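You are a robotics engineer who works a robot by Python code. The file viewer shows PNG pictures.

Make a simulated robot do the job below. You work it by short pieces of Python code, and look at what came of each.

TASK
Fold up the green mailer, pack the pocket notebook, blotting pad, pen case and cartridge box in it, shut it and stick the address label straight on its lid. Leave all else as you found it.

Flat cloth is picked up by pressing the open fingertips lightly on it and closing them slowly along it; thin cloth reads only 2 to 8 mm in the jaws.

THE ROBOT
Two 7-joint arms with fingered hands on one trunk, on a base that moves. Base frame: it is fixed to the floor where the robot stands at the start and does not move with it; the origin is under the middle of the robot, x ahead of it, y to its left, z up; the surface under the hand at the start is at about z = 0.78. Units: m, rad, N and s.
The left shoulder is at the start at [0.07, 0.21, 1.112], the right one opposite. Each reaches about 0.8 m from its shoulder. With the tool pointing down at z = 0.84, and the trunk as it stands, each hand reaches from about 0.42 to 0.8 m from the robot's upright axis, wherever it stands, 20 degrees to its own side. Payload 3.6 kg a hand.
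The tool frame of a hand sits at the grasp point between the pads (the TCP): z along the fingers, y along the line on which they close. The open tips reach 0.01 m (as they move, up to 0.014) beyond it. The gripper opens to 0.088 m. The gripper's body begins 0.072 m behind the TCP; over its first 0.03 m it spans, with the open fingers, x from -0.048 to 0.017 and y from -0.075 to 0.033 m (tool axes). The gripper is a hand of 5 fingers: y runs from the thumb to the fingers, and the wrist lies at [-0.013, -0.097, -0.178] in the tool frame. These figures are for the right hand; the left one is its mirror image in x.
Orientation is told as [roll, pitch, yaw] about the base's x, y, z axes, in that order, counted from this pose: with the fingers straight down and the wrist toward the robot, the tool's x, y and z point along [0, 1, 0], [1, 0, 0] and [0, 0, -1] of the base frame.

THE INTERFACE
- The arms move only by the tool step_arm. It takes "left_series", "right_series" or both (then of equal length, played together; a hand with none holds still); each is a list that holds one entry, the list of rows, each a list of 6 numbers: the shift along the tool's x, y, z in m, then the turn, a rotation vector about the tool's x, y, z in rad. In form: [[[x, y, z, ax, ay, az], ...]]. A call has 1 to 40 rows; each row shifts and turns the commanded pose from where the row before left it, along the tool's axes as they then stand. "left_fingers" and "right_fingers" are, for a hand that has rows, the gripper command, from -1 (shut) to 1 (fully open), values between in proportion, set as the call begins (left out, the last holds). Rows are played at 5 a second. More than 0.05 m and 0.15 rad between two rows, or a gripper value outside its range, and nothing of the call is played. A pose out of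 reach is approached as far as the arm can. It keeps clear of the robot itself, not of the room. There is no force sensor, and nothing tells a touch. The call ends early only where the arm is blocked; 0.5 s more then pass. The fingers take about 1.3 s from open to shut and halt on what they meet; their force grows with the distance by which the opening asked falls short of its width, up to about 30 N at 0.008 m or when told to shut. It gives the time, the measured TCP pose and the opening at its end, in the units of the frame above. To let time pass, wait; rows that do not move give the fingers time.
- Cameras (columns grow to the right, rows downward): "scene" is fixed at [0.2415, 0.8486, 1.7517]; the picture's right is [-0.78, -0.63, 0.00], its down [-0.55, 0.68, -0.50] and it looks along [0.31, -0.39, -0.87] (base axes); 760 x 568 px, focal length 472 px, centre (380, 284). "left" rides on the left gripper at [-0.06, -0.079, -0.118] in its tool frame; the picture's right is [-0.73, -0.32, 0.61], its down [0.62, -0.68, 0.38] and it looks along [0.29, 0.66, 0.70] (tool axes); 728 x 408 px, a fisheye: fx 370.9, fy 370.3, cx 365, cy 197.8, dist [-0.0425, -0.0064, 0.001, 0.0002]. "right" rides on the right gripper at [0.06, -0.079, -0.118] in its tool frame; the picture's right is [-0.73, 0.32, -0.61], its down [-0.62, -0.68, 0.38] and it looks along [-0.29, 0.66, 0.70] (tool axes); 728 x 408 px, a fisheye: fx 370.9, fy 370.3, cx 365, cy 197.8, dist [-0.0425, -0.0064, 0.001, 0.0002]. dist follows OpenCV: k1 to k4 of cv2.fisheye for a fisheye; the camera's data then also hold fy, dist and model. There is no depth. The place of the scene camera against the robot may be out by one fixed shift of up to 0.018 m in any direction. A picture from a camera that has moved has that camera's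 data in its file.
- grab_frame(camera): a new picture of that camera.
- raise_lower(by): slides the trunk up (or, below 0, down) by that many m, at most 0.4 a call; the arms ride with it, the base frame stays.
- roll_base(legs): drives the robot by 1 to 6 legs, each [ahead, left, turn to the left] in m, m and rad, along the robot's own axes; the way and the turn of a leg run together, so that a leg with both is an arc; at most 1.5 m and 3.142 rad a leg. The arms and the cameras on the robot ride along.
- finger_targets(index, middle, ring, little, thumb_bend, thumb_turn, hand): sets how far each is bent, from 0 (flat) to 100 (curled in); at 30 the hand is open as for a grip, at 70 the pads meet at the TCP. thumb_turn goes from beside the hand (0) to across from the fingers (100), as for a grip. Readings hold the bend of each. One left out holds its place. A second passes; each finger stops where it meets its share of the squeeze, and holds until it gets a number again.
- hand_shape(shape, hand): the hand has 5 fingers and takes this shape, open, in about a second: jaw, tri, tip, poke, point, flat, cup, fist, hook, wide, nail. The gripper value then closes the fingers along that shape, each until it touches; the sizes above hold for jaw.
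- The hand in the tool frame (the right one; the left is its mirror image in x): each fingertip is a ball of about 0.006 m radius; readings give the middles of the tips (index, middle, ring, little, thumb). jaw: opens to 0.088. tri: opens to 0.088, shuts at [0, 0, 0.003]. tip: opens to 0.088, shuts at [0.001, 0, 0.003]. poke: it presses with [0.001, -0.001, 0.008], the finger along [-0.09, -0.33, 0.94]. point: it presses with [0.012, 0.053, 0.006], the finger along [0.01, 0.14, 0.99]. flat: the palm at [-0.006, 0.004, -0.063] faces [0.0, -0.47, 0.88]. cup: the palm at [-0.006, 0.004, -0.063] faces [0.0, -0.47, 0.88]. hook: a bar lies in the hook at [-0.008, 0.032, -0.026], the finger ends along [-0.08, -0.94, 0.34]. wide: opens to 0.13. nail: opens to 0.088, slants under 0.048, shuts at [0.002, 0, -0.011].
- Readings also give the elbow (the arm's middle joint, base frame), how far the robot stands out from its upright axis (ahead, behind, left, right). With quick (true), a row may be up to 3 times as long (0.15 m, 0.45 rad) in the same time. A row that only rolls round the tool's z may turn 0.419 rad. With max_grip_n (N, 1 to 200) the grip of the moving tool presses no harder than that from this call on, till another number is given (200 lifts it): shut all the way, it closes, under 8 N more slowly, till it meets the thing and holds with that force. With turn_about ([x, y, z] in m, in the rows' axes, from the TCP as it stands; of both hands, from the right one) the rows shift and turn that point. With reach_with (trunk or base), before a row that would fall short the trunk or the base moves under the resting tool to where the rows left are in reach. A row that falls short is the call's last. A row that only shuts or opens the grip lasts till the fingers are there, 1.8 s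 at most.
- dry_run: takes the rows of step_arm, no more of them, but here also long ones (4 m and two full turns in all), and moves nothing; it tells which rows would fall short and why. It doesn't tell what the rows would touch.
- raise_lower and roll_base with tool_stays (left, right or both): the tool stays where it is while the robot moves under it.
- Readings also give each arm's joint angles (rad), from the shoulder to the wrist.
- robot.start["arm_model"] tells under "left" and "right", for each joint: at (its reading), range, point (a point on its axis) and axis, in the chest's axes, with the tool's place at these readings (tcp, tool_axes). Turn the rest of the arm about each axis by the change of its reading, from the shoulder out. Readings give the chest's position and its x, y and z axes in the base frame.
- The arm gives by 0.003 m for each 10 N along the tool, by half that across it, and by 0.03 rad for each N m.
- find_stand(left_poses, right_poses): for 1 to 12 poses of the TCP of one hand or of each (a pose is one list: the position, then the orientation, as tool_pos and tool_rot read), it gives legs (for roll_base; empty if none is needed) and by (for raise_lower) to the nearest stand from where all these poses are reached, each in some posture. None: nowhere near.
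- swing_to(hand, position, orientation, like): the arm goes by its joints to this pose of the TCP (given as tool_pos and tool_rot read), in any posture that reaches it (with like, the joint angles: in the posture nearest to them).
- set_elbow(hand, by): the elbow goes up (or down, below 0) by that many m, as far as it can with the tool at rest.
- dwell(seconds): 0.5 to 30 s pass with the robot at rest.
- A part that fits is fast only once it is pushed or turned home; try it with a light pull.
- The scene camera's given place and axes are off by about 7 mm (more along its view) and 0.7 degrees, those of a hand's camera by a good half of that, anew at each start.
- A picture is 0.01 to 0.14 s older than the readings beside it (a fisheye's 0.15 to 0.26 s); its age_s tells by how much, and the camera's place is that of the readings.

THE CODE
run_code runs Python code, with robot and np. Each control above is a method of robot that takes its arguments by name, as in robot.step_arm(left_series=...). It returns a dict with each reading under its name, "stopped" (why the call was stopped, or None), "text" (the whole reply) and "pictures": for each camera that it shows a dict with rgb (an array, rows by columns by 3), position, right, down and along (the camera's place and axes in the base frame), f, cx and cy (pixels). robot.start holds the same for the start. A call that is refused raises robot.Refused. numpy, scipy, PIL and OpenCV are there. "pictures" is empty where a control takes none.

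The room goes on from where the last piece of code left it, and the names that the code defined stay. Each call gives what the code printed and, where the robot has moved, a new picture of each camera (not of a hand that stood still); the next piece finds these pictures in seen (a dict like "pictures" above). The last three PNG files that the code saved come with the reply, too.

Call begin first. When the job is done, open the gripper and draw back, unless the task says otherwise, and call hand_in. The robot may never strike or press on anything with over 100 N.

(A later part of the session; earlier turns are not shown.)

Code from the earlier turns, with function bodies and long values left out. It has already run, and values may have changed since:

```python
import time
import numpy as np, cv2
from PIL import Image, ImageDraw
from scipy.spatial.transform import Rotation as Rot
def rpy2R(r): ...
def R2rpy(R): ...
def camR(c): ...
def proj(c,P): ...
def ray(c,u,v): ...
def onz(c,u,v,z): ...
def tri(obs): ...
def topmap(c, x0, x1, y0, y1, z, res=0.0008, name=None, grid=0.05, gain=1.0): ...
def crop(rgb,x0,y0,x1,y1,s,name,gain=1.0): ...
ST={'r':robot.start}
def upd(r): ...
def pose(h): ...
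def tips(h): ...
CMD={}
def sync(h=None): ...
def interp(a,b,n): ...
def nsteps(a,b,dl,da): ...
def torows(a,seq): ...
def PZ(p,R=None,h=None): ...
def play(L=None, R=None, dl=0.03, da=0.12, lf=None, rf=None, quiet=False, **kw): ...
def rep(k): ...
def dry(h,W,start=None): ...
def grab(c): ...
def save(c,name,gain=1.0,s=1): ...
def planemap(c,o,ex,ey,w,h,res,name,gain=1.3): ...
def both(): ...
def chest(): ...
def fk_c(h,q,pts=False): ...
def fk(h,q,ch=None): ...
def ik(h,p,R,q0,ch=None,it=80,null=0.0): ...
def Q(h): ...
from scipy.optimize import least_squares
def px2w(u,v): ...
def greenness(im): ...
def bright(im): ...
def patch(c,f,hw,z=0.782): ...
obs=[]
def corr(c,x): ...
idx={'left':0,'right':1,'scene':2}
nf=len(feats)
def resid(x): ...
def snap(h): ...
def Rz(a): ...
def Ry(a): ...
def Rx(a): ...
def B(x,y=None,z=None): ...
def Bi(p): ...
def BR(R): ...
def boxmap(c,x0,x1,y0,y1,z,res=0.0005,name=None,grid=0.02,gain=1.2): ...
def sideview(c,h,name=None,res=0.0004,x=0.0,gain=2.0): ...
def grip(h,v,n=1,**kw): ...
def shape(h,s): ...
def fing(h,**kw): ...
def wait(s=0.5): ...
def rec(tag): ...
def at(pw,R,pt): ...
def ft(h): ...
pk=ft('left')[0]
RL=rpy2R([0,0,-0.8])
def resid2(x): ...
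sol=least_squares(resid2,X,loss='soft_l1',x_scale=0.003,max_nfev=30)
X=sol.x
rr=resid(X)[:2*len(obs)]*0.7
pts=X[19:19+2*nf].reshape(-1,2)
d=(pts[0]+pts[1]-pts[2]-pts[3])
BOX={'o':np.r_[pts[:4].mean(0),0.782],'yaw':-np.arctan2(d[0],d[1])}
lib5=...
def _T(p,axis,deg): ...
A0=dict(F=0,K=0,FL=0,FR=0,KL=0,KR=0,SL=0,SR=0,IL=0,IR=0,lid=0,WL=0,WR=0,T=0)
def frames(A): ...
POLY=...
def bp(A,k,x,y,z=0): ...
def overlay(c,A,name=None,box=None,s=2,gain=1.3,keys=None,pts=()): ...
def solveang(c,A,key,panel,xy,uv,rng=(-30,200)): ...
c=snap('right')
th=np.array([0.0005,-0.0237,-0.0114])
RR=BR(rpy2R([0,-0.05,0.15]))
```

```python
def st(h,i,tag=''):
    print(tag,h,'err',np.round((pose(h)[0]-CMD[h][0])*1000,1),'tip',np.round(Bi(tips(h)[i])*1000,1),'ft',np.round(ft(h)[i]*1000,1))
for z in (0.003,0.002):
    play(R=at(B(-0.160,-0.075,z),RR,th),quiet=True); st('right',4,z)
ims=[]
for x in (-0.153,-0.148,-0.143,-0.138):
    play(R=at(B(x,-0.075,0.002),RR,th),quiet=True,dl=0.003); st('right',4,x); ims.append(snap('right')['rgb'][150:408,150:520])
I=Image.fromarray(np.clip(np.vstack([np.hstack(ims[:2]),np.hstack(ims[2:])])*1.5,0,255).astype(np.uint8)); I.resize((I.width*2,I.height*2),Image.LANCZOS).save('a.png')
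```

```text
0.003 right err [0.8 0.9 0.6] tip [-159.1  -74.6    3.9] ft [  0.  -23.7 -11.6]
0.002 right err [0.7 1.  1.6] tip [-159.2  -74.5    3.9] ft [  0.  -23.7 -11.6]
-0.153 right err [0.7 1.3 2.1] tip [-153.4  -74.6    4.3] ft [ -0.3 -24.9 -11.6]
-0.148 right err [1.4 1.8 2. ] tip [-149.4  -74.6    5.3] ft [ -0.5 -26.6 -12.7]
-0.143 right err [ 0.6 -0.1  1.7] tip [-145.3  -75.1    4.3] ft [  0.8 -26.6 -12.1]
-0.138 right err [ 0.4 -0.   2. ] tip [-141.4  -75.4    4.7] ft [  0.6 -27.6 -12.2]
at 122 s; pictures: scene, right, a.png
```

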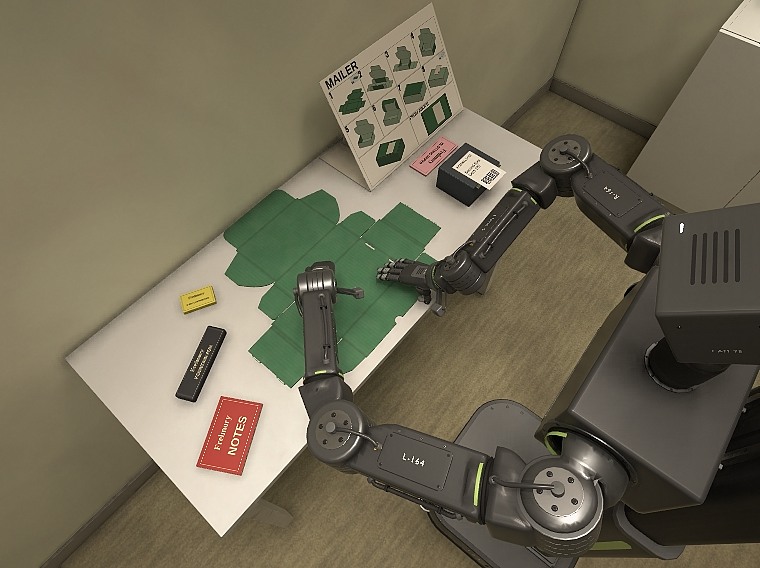

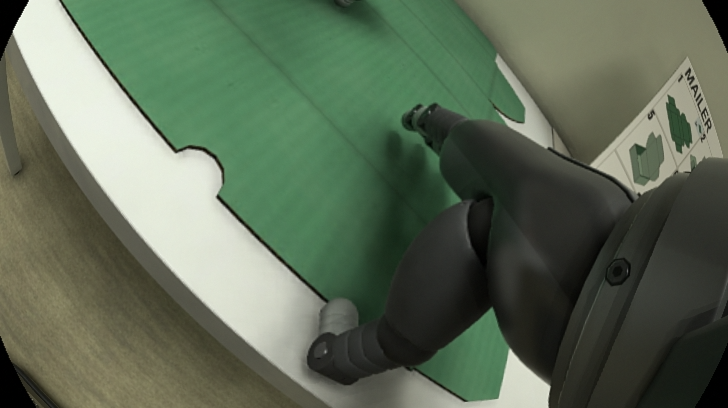

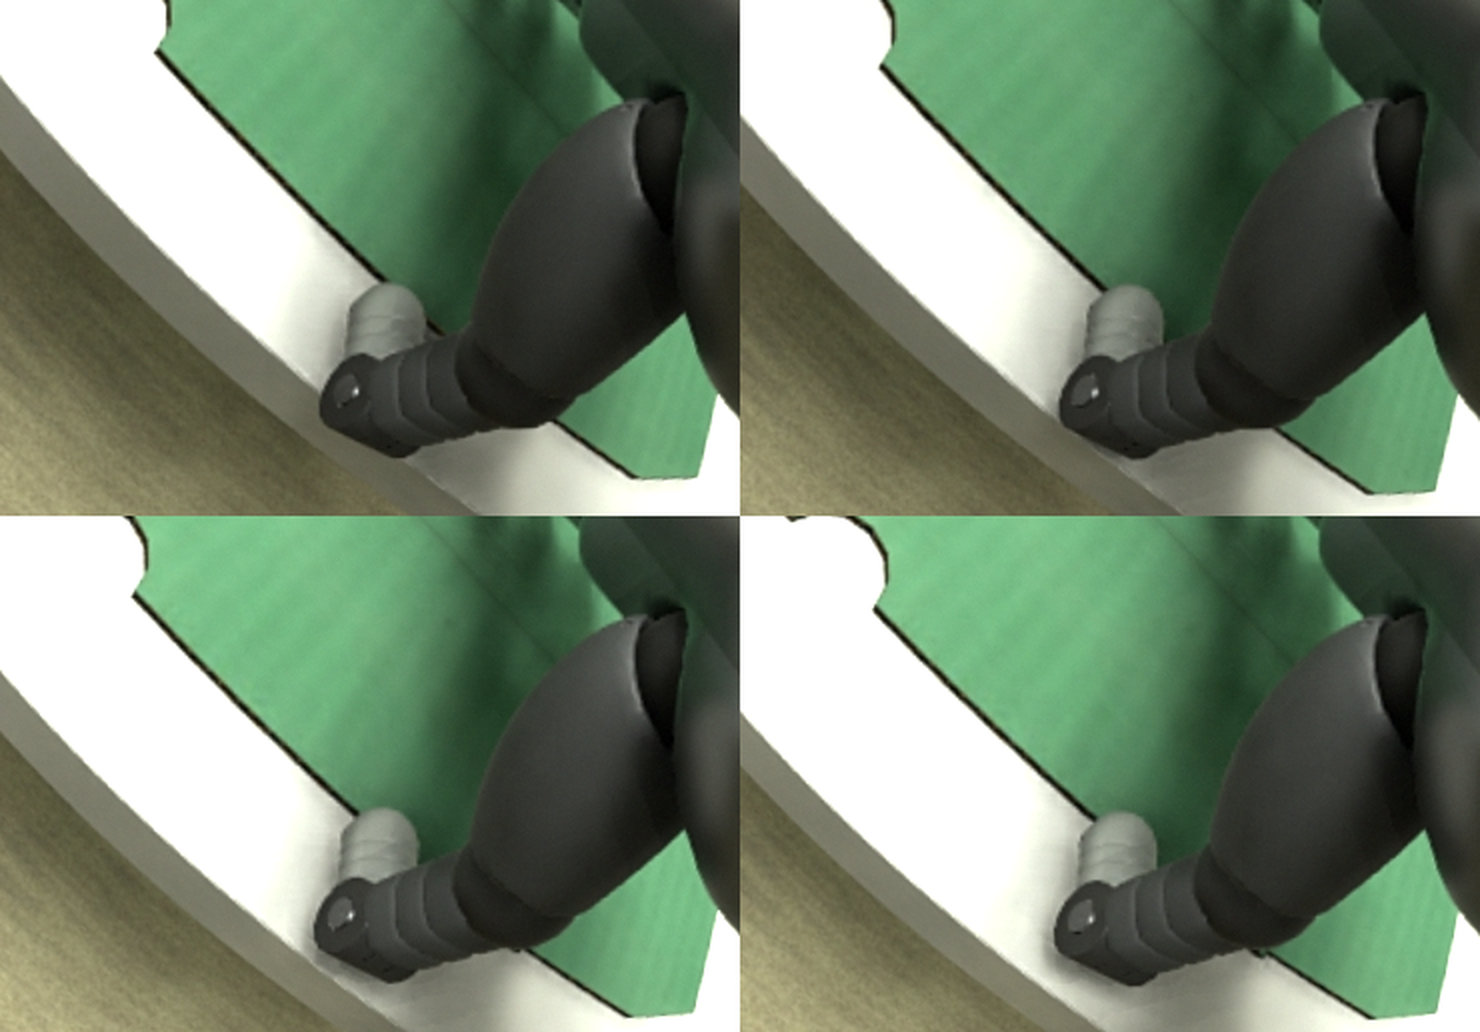

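```python
ims=[]
for x,z in ((-0.138,0.006),(-0.137,0.012),(-0.135,0.02)):
    play(R=at(B(x,-0.075,z),RR,th),quiet=True,dl=0.003); st('right',4,z); ims.append(snap('right')['rgb'][150:408,150:520])
ims.append(ims[0]*0)
I=Image.fromarray(np.clip(np.vstack([np.hstack(ims[:2]),np.hstack(ims[2:])])*1.5,0,255).astype(np.uint8)); I.resize((I.width*2,I.height*2),Image.LANCZOS).save('a.png')
```

```text
0.006 right err [ 1.7 -0.9  0. ] tip [-141.4  -75.6    5.5] ft [  1.5 -28.8 -11.1]
0.012 right err [-1.3 -0.5  1.7] tip [-142.4  -75.4   12.3] ft [  1.3 -27.9 -10.2]
0.02 right err [2.3 0.1 0. ] tip [-133.2  -74.    19.9] ft [  1.4 -24.1 -11.3]
at 125 s; pictures: scene, right, a.png
```

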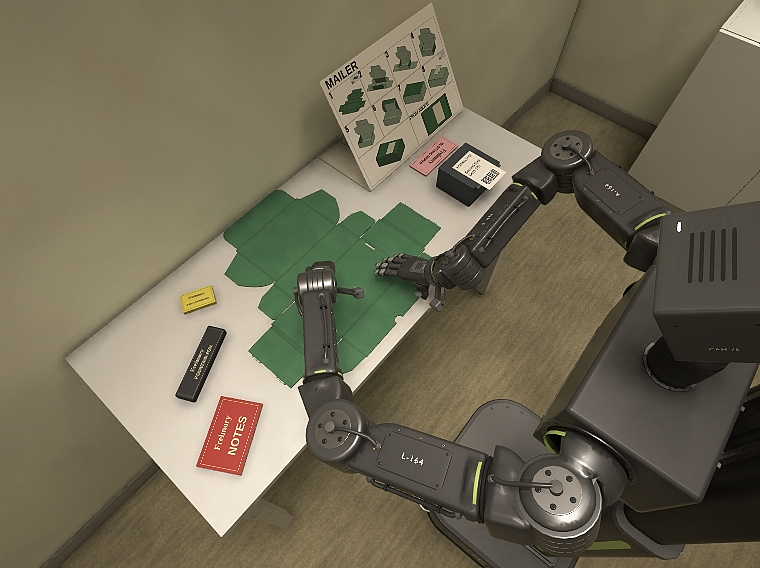

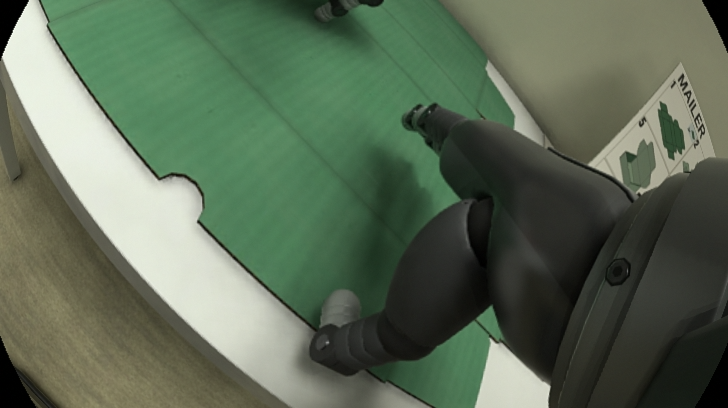

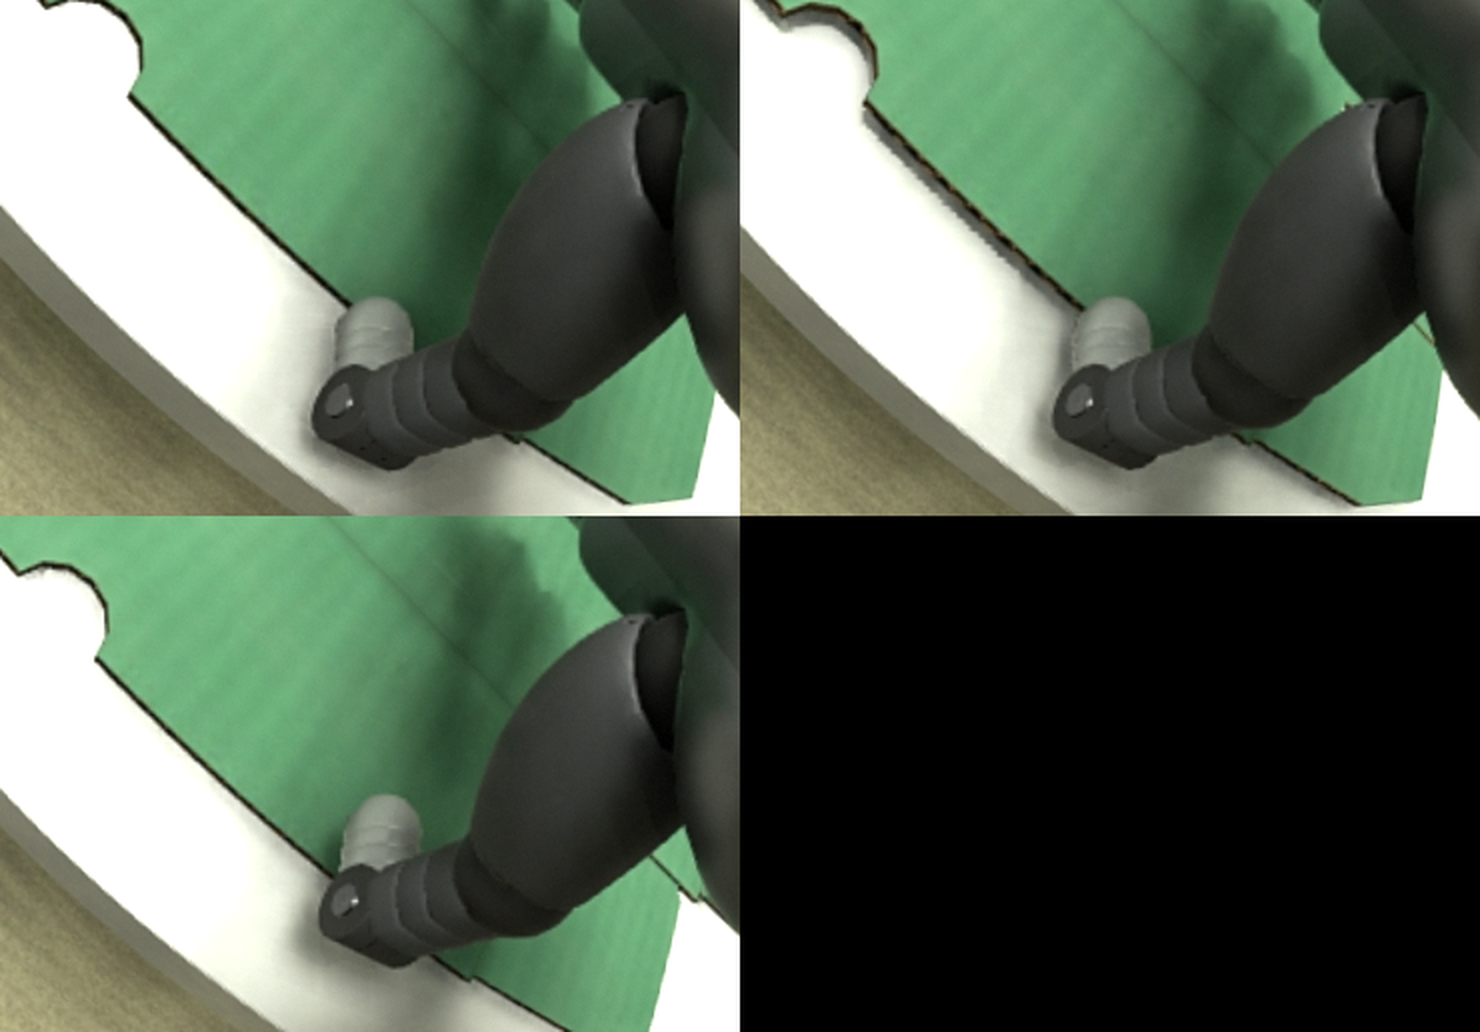

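```python
lib6=r'''
from scipy.optimize import minimize
def masks(c):
    im=cv2.GaussianBlur(np.asarray(c['rgb']).astype(np.float32),(0,0),0.6); r,g,b=im[...,0],im[...,1],im[...,2]
    gr=(g-r)/(g+r+8); gb=(g-b)/(g+b+8)
    green=(gr>0.085)&(gb>0.06)&(g>28)
    non=(gr<0.045)&(g>95)
    return green,non
DENS={k:np.vstack([np.linspace(p[i],p[(i+1)%len(p)],max(2,int(np.hypot(*(np.array(p[i])-p[(i+1)%len(p)]))/25)+2))[:-1] for i in range(len(p))]) for k,p in POLY.items()}
SLOTS=[[(x0,s*109),(x0+30,s*109),(x0+30,s*114.5),(x0,s*114.5)] for x0 in (-52.5,22.5) for s in (1,-1)]
def render(c,A,bx,S=2):
    T=frames(A); H,W=c['rgb'].shape[:2]; m=np.zeros((H*S,W*S),np.uint8); Rb=Rz(bx[2]); o=np.array([bx[0],bx[1],BOX['o'][2]])
    for k,q in DENS.items():
        Pw=o+((np.c_[q,np.full(len(q),-0.7),np.ones(len(q))]@T[k].T)[:,:3]/1000)@Rb.T; uv=proj(c,Pw)
        uv=uv[uv[:,0]>-5000]
        if len(uv)<3: continue
        cv2.fillPoly(m,[np.round(((uv+0.5)*S-0.5)*16).astype(np.int32)],255,cv2.LINE_8,4)
    return cv2.resize(m,(W,H),interpolation=cv2.INTER_AREA).astype(np.float32)/255
def fit(cs,A,keys=(),pose_=True,apply=True,verbose=True):
    Ms=[masks(c) for c in cs]; Ws=[m[1].astype(np.float32)-m[0].astype(np.float32) for m in Ms]
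    wt=[3.0 if c['hand']=='scene' else 1.0 for c in cs]
    b0=np.array([BOX['o'][0],BOX['o'][1],BOX['yaw']]); keys=list(keys)
    def un(x):
        a=dict(A); 
        for i,k in enumerate(keys): a[k]=A.get(k,0)+x[i]*3
        return a,(b0+x[len(keys):]*np.array([.003,.003,.015]) if pose_ else b0)
    def cost(x):
        a,b=un(x); return sum(w*float((render(c,a,b)*W).sum()) for c,W,w in zip(cs,Ws,wt))
    n=len(keys)+(3 if pose_ else 0); x=np.zeros(n); f=cost(x)
    for step in (4,2,1,0.5,0.25,0.12):
        for rep_ in range(12):
            imp=False
            for i in range(n):
                for sg in (1,-1):
                    while True:
                        y=x.copy(); y[i]+=sg*step; g=cost(y)
                        if g<f-1.0: x,f,imp=y,g,True
                        else: break
            if not imp: break
    a,b=un(x)
    if apply and pose_: BOX['o']=np.array([b[0],b[1],BOX['o'][2]]); BOX['yaw']=b[2]
    if verbose: print('box',np.round(b,4),{k:round(float(a[k]),1) for k in keys})
    return a
def snaps(): return [snap(h) for h in ('scene','left','right')]
def show(cs,A,sbox=(200,130,500,430)):
    overlay(cs[0],A,'a.png',sbox,3.2); overlay(cs[1],A,'b.png',None,1.7); overlay(cs[2],A,'c.png',None,1.7)
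'''
open('lib6.py','w').write(lib6); exec(lib6)
BOX0=dict(BOX)
play(R=at(B(-0.12,-0.12,0.08),RR,th))
A=dict(A0); cs=snaps(); t=time.time(); A=fit(cs,A,['F']); print(time.time()-t); show(cs,A)
```

```text
right pos [0.5344 0.3474 0.8522] rpy [ 0.002 -0.049  0.113] err [2.8 0.1 0.4] mm [0.002 0.001 0.   ] w 0.0904 q [ 1.57  0.78 -1.88  2.1   0.69 -1.15  1.49]
box [ 0.6363  0.4598 -0.0147] {'F': 2.2}
1.790198802947998
at 127 s; pictures: scene, right, a.png, b.png, c.png
```

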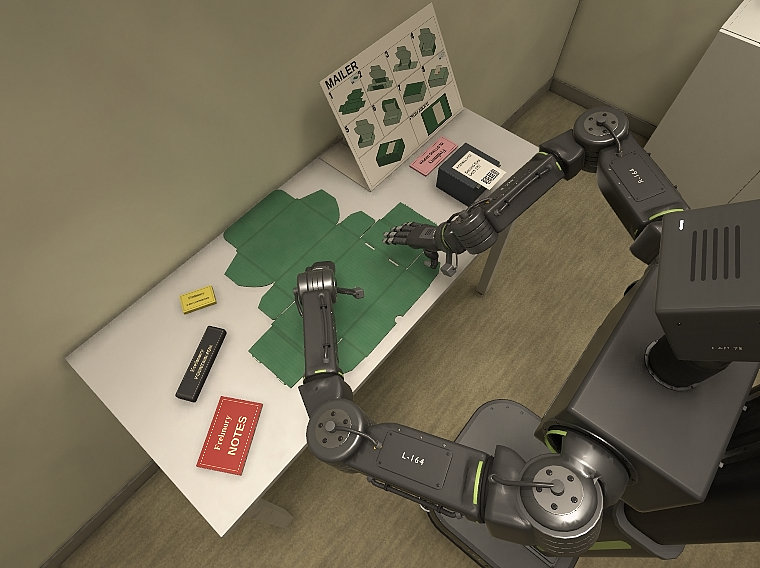

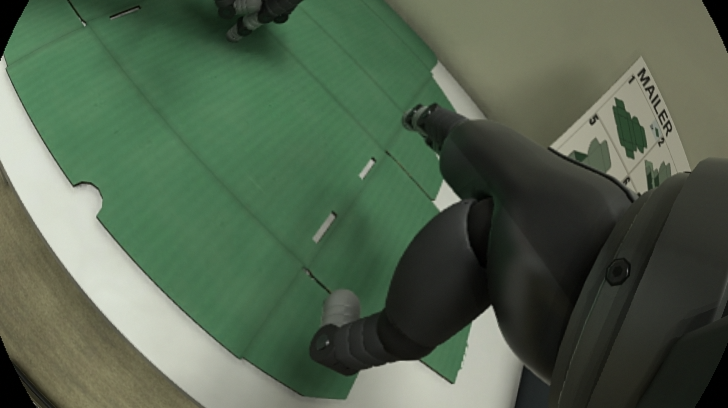

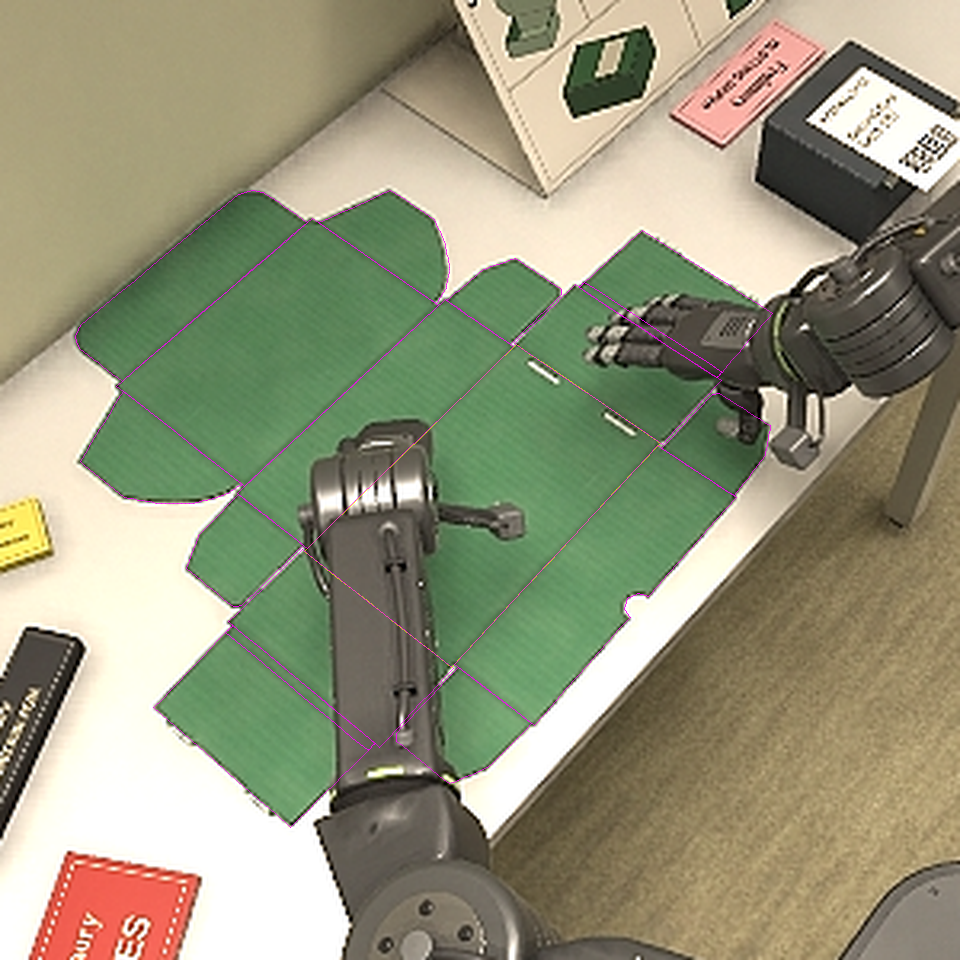

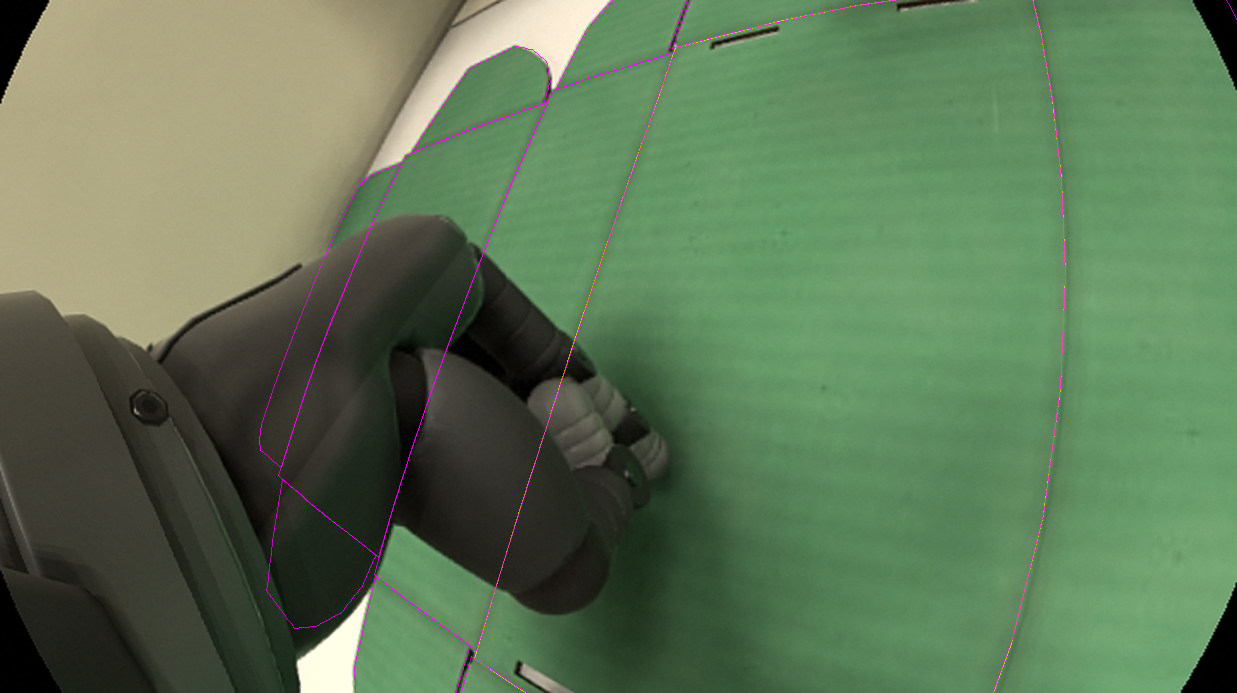

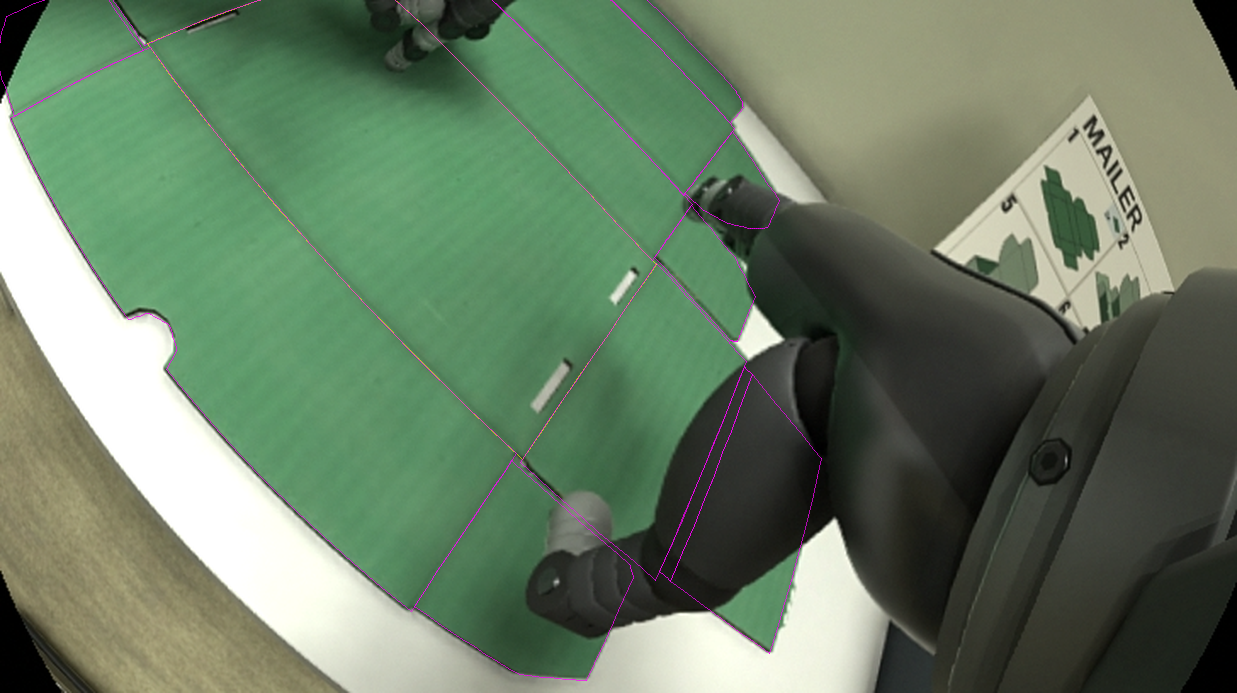

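```python
def T(x,y=None,z=None):
    v=np.asarray(x,float) if y is None else np.array([x,y,z],float)
    return BOX0['o']+v@Rz(BOX0['yaw']).T
def Ti(p): return (np.asarray(p)-BOX0['o'])@Rz(BOX0['yaw'])
def base(legs,stay=None):
    kw={'tool_stays':stay} if stay else {}
    r=upd(robot.roll_base(legs=legs,**kw)); head=r['text'].split('time_s')[0].strip(); print(head,r['robot x, y, heading']); sync(); return r
play(L=at(B(0.03,0.05,0.04),RL,pk))
shape('right','poke')
base([[-0.08,0,0]],'both')
pkL=np.array([-0.002,0,0.0025]); pkR=np.array([0.002,0,0.0025])
RR=rpy2R([0,0,0.8])
play(L=at(B(0.03,0.06,0.03),RL,pkL),R=at(B(0.03,-0.06,0.03),RR,pkR))
play(L=at(B(0.03,0.06,0.004),RL,pkL),R=at(B(0.03,-0.06,0.004),RR,pkR),dl=0.008)
st('left',0); st('right',0)
play(L=at(T(0.03-0.085,0.06,0.004),RL,pkL),R=at(T(0.03-0.085,-0.06,0.004),RR,pkR),dl=0.008)
BOX['o']=T(-0.085,0,0); BOX['yaw']=BOX0['yaw']
cs=snaps(); A=fit(cs,A,['F']); print(Ti(BOX['o'])); overlay(cs[0],A,'a.png',(200,130,500,430),3.2)
```

```text
left pos [0.6673 0.5139 0.8239] rpy [-0.004  0.003 -0.798] err [-0.8  2.5 -1.4] mm [-0.001  0.005  0.002] w 0.0 q [ 1.24  0.43 -1.37  1.21  1.3  -0.87 -0.04]
 [-0.0396, 0.4611, 0.004]
left pos [0.6668 0.5201 0.8143] rpy [-0.001 -0.003 -0.799] err [-1.8 -0.6 -0.2] mm [-0.003 -0.001  0.001] w 0.0 q [ 1.29  0.15 -1.29  0.59  1.52 -0.87 -0.5 ]
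right pos [0.6653 0.3967 0.8159] rpy [0.    0.    0.797] err [-1.6 -1.2  1.4] mm [-0.     0.    -0.003] w 0.0 q [ 1.38  0.18 -1.6   0.62  1.81 -0.78 -0.51]
left pos [0.6663 0.519  0.7914] rpy [-0.    -0.01  -0.801] err [-2.3 -1.7  2.9] mm [-0.007 -0.007 -0.001] w 0.0 q [ 1.26  0.09 -1.25  0.47  1.53 -0.84 -0.6 ]
right pos [0.6662 0.3966 0.7914] rpy [ 0.003 -0.004  0.798] err [-0.7 -1.3  2.9] mm [ 0.005 -0.001 -0.002] w 0.0 q [ 1.32  0.13 -1.55  0.49  1.83 -0.78 -0.61]
 left err [-2.3 -1.7  2.9] tip [28.3 58.7  8.2] ft [-1.3  0.1  1.2]
 right err [-0.7 -1.3  2.9] tip [ 29.9 -61.2   5.8] ft [1.7 0.5 3.6]
left pos [0.5777 0.5226 0.7912] rpy [ 0.001 -0.01  -0.801] err [-2.8 -1.3  2.7] mm [-0.006 -0.008 -0.001] w 0.0 q [ 1.18  0.49 -1.4   1.31  1.24 -0.81  0.01]
right pos [0.5734 0.3996 0.7925] rpy [ 0.001 -0.004  0.798] err [-2.7 -1.6  4. ] mm [ 0.004 -0.002 -0.002] w 0.0 q [ 1.46  0.48 -1.86  1.33  1.47 -0.56  0.12]
box [ 0.5634  0.4618 -0.0297] {'F': 206.2}
[-0.0684 -0.0012  0.    ]
at 138 s; pictures: scene, right, left, a.png
```

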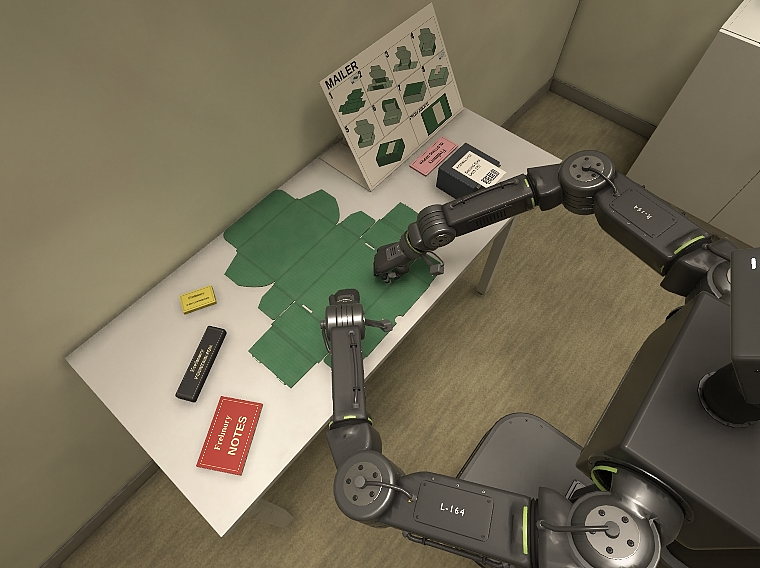

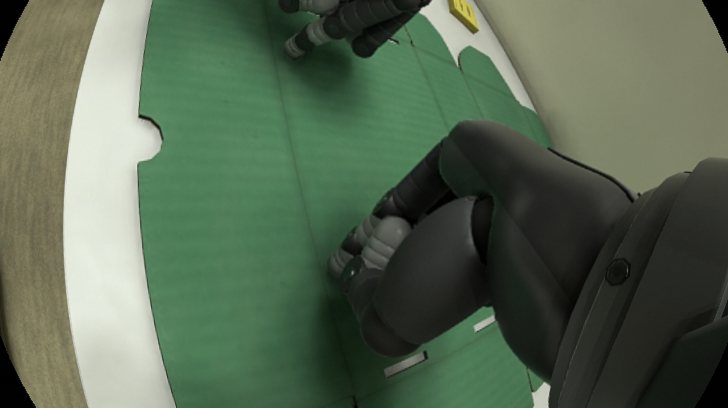

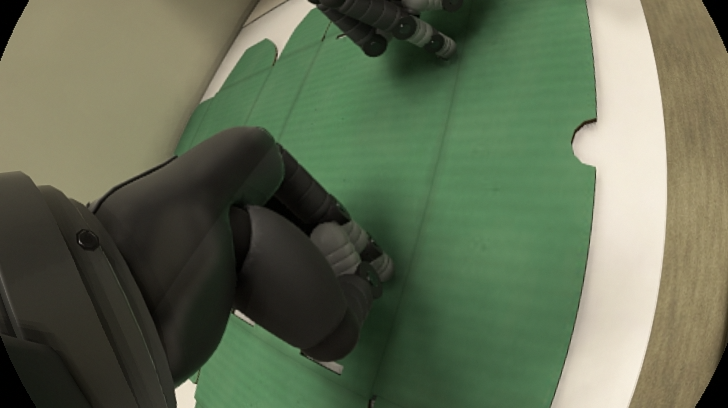

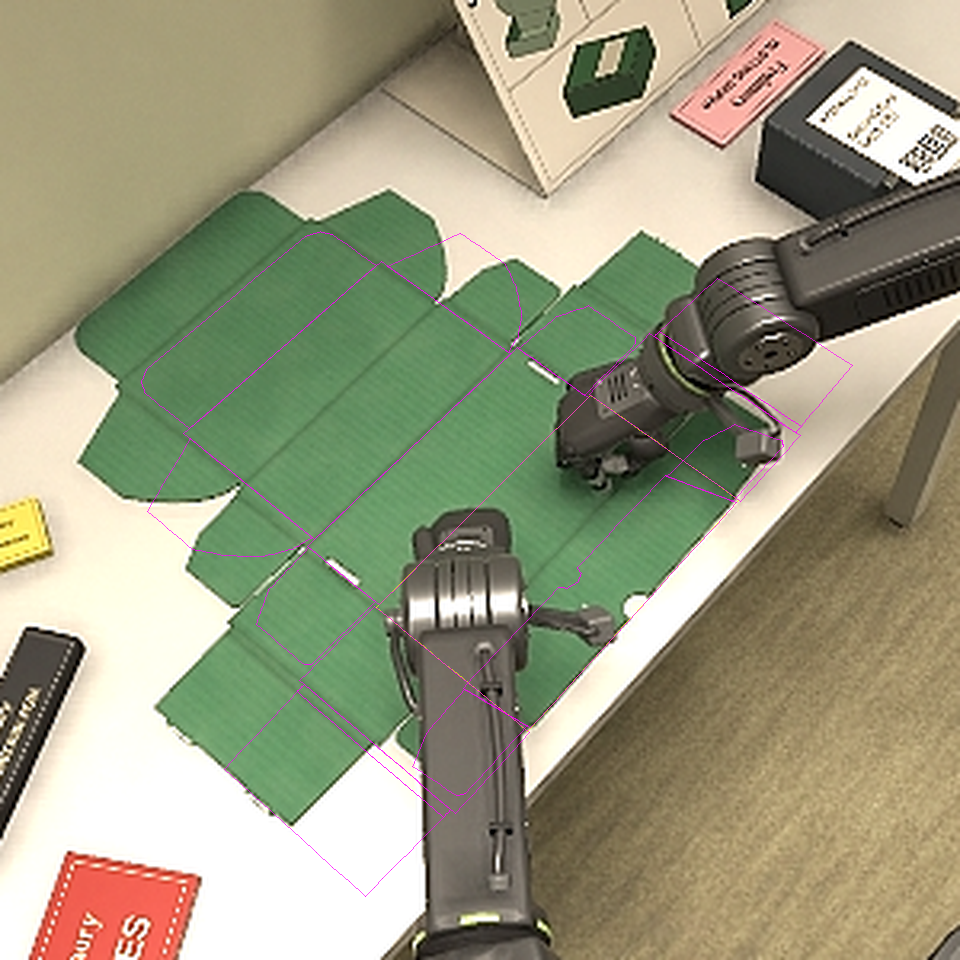

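```python
BOX['o']=np.array([0.6363,0.4598,0.782]); BOX['yaw']=-0.0147; A=dict(A0)
play(L=(CMD['left'][0]+[-0.03,0.04,0.05],CMD['left'][1]),R=(CMD['right'][0]+[-0.03,-0.04,0.05],CMD['right'][1]))
shape('left','flat'); shape('right','flat')
mR=np.array([-0.0085,0.089,-0.0163]); mL=mR*[-1,1,1]
RL=rpy2R([0,0,-0.45]); RR=rpy2R([0,0,0.45])
play(L=at(B(0.03,0.07,0.03),RL,mL),R=at(B(0.03,-0.07,0.03),RR,mR))
for z in (0.008,0.004,0.001):
    play(L=at(B(0.03,0.07,z),RL,mL),R=at(B(0.03,-0.07,z),RR,mR),dl=0.008,quiet=True)
    st('left',1,z); st('right',1,z)
play(L=at(B(0.0,0.07,z),RL,mL),R=at(B(0.0,-0.07,z),RR,mR),dl=0.006)
st('left',1,z); st('right',1,z)
cs=snaps(); A=fit(cs,A); print(Ti(BOX['o'])); overlay(cs[0],A,'a.png',(200,130,500,430),3.2)
```

```text
left pos [0.5463 0.5632 0.838 ] rpy [-0.001 -0.004 -0.799] err [-4.2 -0.7 -0.5] mm [-0.004 -0.002  0.001] w 0.0 q [ 1.24  0.69 -1.39  1.57  1.27 -0.89  0.08]
right pos [0.5434 0.3614 0.8388] rpy [ 0.003 -0.003  0.798] err [-2.7  0.2  0.3] mm [ 0.004  0.    -0.002] w 0.0 q [ 1.58  0.68 -1.88  1.58  1.46 -0.62  0.18]
left pos [0.5795 0.5593 0.7969] rpy [ 0.003  0.002 -0.454] err [-4.  -1.1  1.2] mm [ 0.004  0.    -0.004] w 0.0 q [ 1.2   0.57 -1.43  1.44  0.95 -0.89  0.54]
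right pos [0.5789 0.3562 0.797 ] rpy [ 0.003 -0.003  0.445] err [-2.5 -2.1  1.3] mm [ 0.004 -0.001 -0.005] w 0.0002 q [ 1.52  0.56 -1.94  1.46  1.1  -0.63  0.76]
0.008 left err [-3.8 -1.   1.1] tip [26.4 68.   9.1] ft [  8.2  89.5 -16.3]
0.008 right err [-1.8 -2.5  1.8] tip [ 26.2 -74.6   7.1] ft [ -9.1  86.4 -13.1]
0.004 left err [-2.1 -1.3  0.8] tip [28.8 67.9  4.9] ft [  8.6  90.1 -16.4]
0.004 right err [-2.2 -1.3 -0.1] tip [ 28.2 -72.1   5.9] ft [ -9.1  89.2 -17.7]
0.001 left err [-2.2 -0.6  2.3] tip [30.3 68.1  6.6] ft [  8.8  91.8 -19.2]
0.001 right err [-1.5 -0.3  1.1] tip [ 29.7 -70.3   4.6] ft [ -8.7  90.3 -17.9]
left pos [0.5506 0.5601 0.767 ] rpy [ 0.004 -0.01  -0.451] err [-2.9 -0.8  0.3] mm [-0.001 -0.011 -0.001] w 0.0 q [ 1.12  0.62 -1.43  1.55  0.83 -0.87  0.63]
right pos [0.5491 0.3568 0.7696] rpy [-0.001 -0.012  0.445] err [-2.3 -1.9  2.9] mm [ 0.004 -0.011 -0.005] w 0.0002 q [ 1.44  0.61 -1.92  1.57  0.9  -0.65  0.92]
0.001 left err [-2.9 -0.8  0.3] tip [-1.4 68.6  4. ] ft [  8.8  90.8 -18.1]
0.001 right err [-2.3 -1.9  2.9] tip [ -1.2 -71.9   4.8] ft [ -8.5  90.3 -16.1]
box [ 0.625   0.4598 -0.0147] {}
[-0.0067 -0.001   0.    ]
at 148 s; pictures: scene, right, left, a.png
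```

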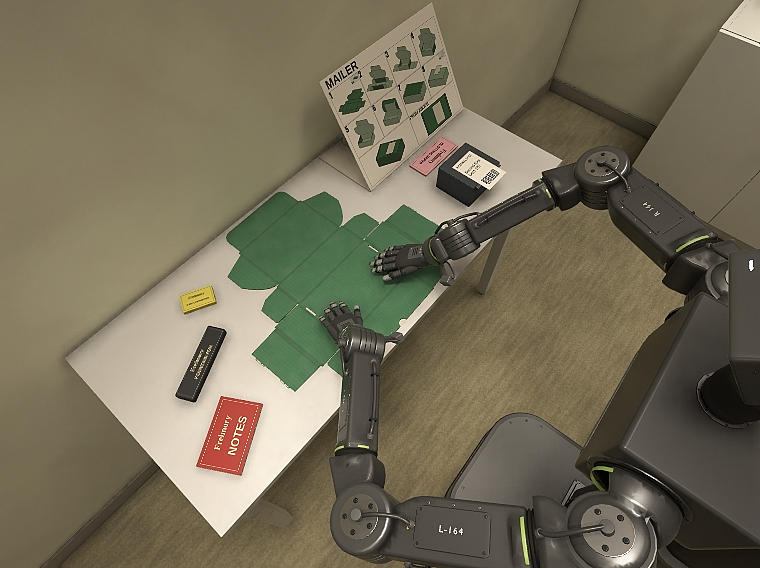

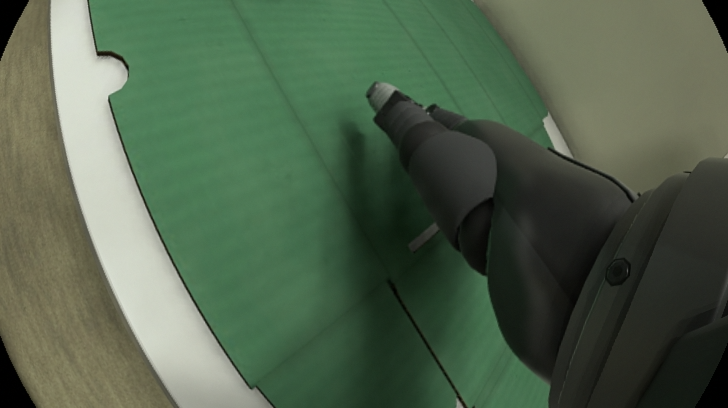

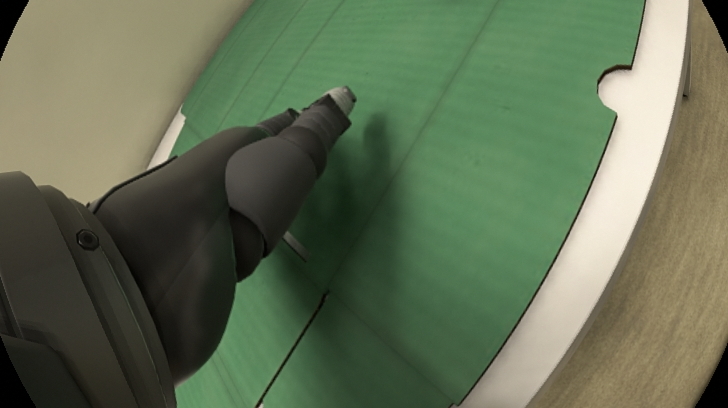

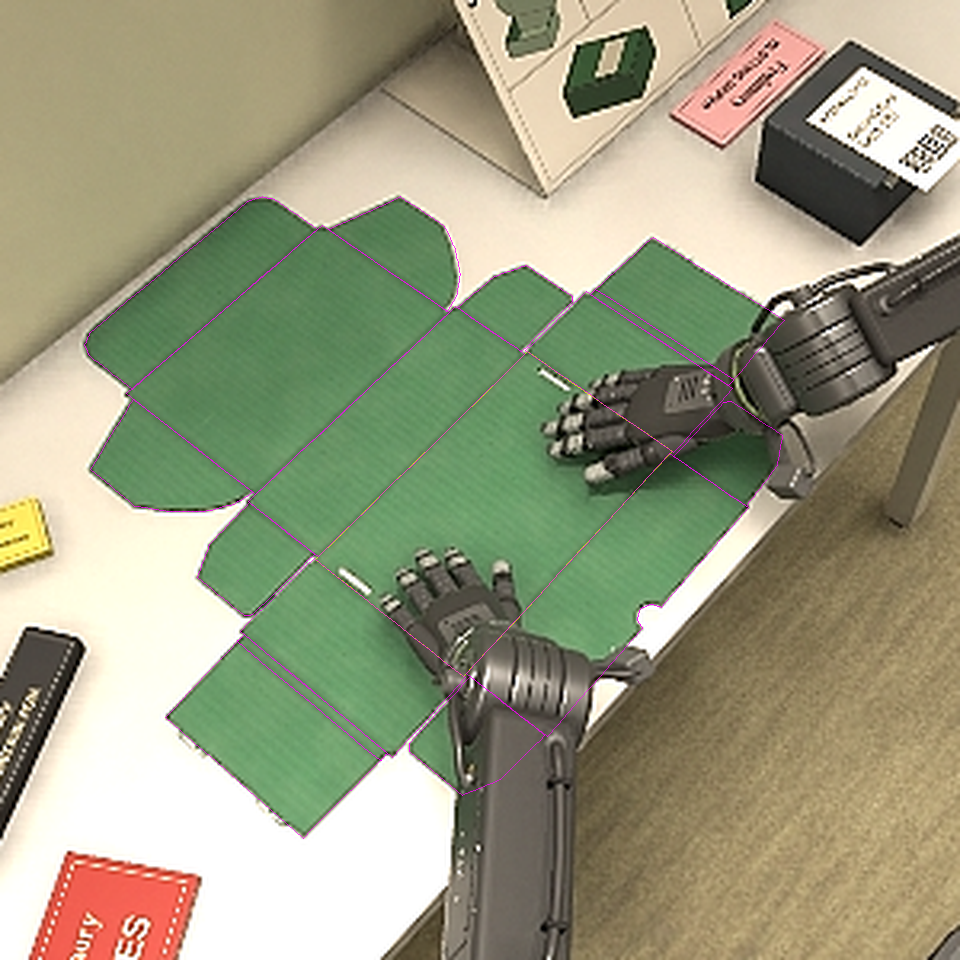

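```python
def shift(dl_=None,dr_=None,**kw):
    a={}
    if dl_ is not None: a['L']=(CMD['left'][0]+dl_,CMD['left'][1])
    if dr_ is not None: a['R']=(CMD['right'][0]+dr_,CMD['right'][1])
    return play(**a,**kw)
shift([0,0,-0.004],[0,0,-0.004],quiet=True); st('left',1); st('right',1)
shift([-0.02,0.0007,0],[-0.02,0.0007,0],dl=0.005,quiet=True); st('left',1); st('right',1)
cs=snaps(); A=fit(cs,A); print(Ti(BOX['o']))
```

```text
left err [-2.6 -0.4  3.9] tip [10.6 69.7  5.9] ft [  9.5  91.2 -19.4]
 right err [-2.5 -1.2  4.3] tip [  9.6 -71.    3.4] ft [ -8.5  90.3 -16.1]
 left err [0.4 0.2 4.6] tip [-7.7 70.6  4.7] ft [  8.6  90.1 -17.3]
 right err [ 1.1 -0.3  3.8] tip [ -7.5 -70.3   4.2] ft [ -8.7  89.3 -17.9]
box [ 0.6213  0.4606 -0.0147] {}
[-0.0105 -0.0003  0.    ]
at 150 s; pictures: scene, right, left
```

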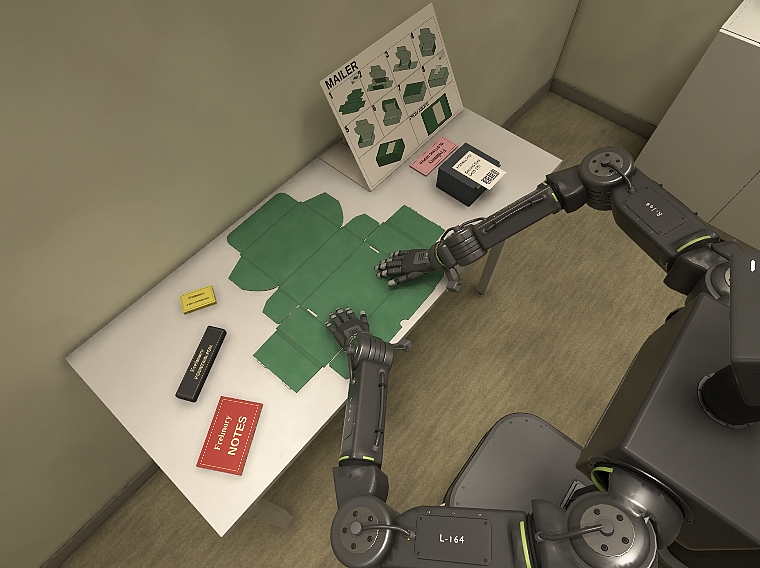

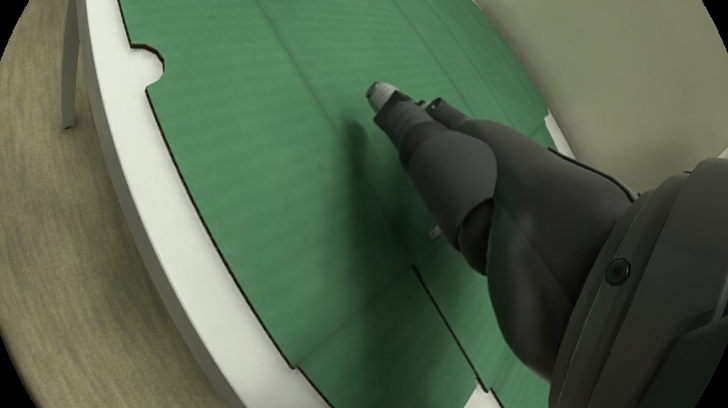

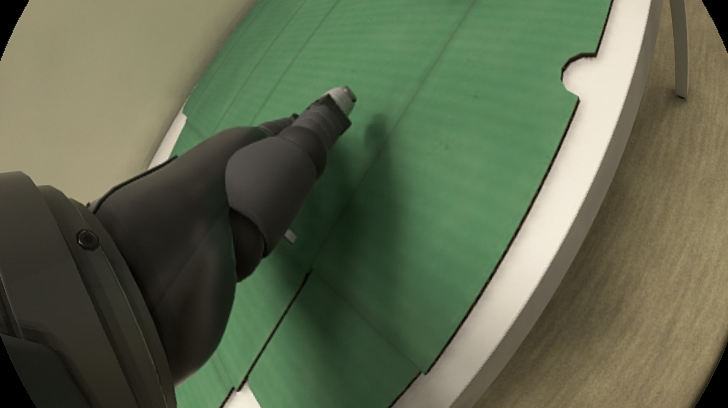

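```python
shift([0,0.02,0.06],[0,-0.02,0.06],quiet=True)
shape('left','poke'); shape('right','poke')
RL=rpy2R([0,0,-0.1]); RR=rpy2R([0,0,0.1])
play(L=at(B(0.084,0.222,0.04),RL,pkL),R=at(B(0.084,-0.222,0.04),RR,pkR))
for z in (0.01,0.005,0.003):
    play(L=at(B(0.084,0.222,z),RL,pkL),R=at(B(0.084,-0.222,z),RR,pkR),dl=0.008,quiet=True)
    st('left',0,z); st('right',0,z)
```

```text
left pos [0.7103 0.6824 0.8255] rpy [-0.005 -0.004 -0.1  ] err [ 1.5 -0.9  1. ] mm [-0.005 -0.003 -0.   ] w 0.0 q [ 1.31  0.33 -1.28  0.58  1.16 -0.83  0.17]
right pos [0.7008 0.2336 0.8262] rpy [-0.003  0.001  0.106] err [-1.4 -1.7  1.7] mm [-0.003  0.001  0.006] w 0.0002 q [ 1.45  0.4  -1.76  0.7   1.49 -0.7   0.29]
0.01 left err [-1.5 -1.   0.3] tip [ 83.7 221.1   9.6] ft [-1.8  1.1  3.2]
0.01 right err [-1.8 -0.9  0.8] tip [  83.5 -223.1    9.8] ft [1.7 1.3 3.5]
0.005 left err [-1.1  0.1  1.2] tip [ 84.1 222.2   5.5] ft [-1.8  1.1  3.2]
0.005 right err [-1.5 -0.6  0.5] tip [  83.8 -222.8    4.5] ft [1.7 1.3 3.5]
0.003 left err [-1.5  0.2  2.6] tip [ 83.7 222.3   4.9] ft [-1.8  1.1  3.2]
0.003 right err [-1.8  0.9  0.7] tip [  81.9 -220.9    3.1] ft [ 2.3 -0.2  3.1]
at 160 s; pictures: scene, right, left
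```

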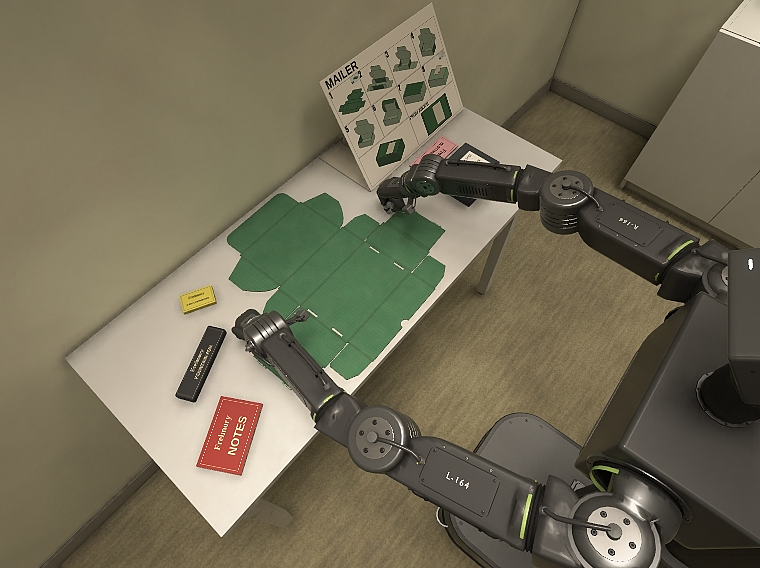

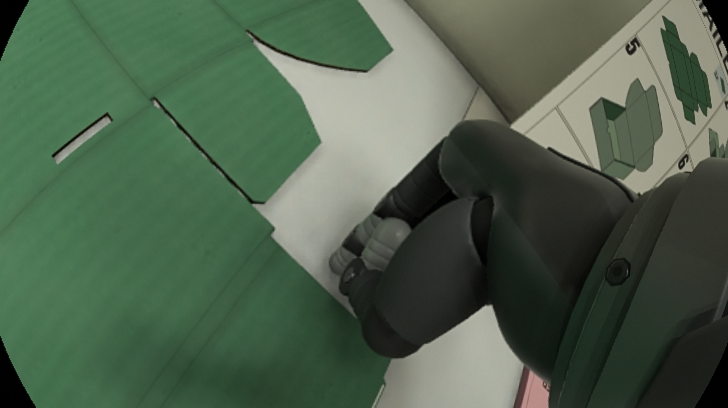

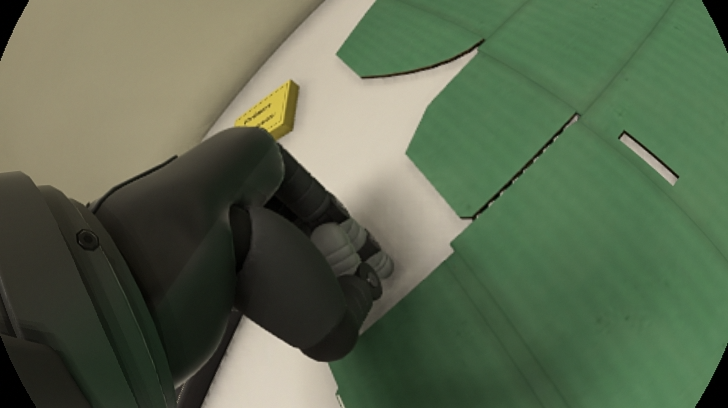

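```python
play(L=at(T(0.02,0.222,0.003),RL,pkL),R=at(T(0.02,-0.222,0.002),RR,pkR),dl=0.006)
BOX['o']=T(0.02-0.0725,0,0); BOX['yaw']=BOX0['yaw']
cs=snaps(); A=fit(cs,A); print(Ti(BOX['o']))
if abs(Ti(BOX['o'])[0]+0.0525)<0.008:
    play(L=at(T(-0.0575,0.222,0.003),RL,pkL),R=at(T(-0.0575,-0.222,0.002),RR,pkR),dl=0.006)
    BOX['o']=T(-0.13,0,0); cs=snaps(); A=fit(cs,A); print(Ti(BOX['o']))
overlay(cs[0],A,'a.png',(220,150,520,450),3.2)
```

```text
left pos [0.6583 0.6824 0.7892] rpy [-0.004 -0.003 -0.104] err [-1.9 -1.2  1.7] mm [-0.004 -0.003 -0.004] w 0.0 q [ 1.2   0.55 -1.35  1.03  1.   -0.82  0.5 ]
right pos [0.6404 0.2347 0.7888] rpy [-0.003  0.001  0.106] err [-3.4 -1.2  2.3] mm [-0.003  0.001  0.006] w 0.0002 q [ 1.47  0.6  -1.91  1.15  1.2  -0.63  0.74]
box [ 0.5775  0.4643 -0.0409] {}
[-0.0544  0.0018  0.    ]
left pos [0.5808 0.6839 0.7886] rpy [-0.003 -0.005 -0.102] err [-2.  -2.6  1.1] mm [-0.003 -0.005 -0.002] w 0.0 q [ 1.14  0.8  -1.39  1.5   0.83 -0.91  0.78]
right pos [0.5642 0.2393 0.7873] rpy [-0.003  0.001  0.106] err [-2.1  0.5  0.8] mm [-0.003  0.001  0.006] w 0.0002 q [ 1.5   0.81 -1.94  1.59  0.89 -0.73  1.08]
box [ 0.5015  0.4661 -0.0427] {}
[-0.1304  0.0007  0.    ]
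at 167 s; pictures: scene, right, left, a.png
```

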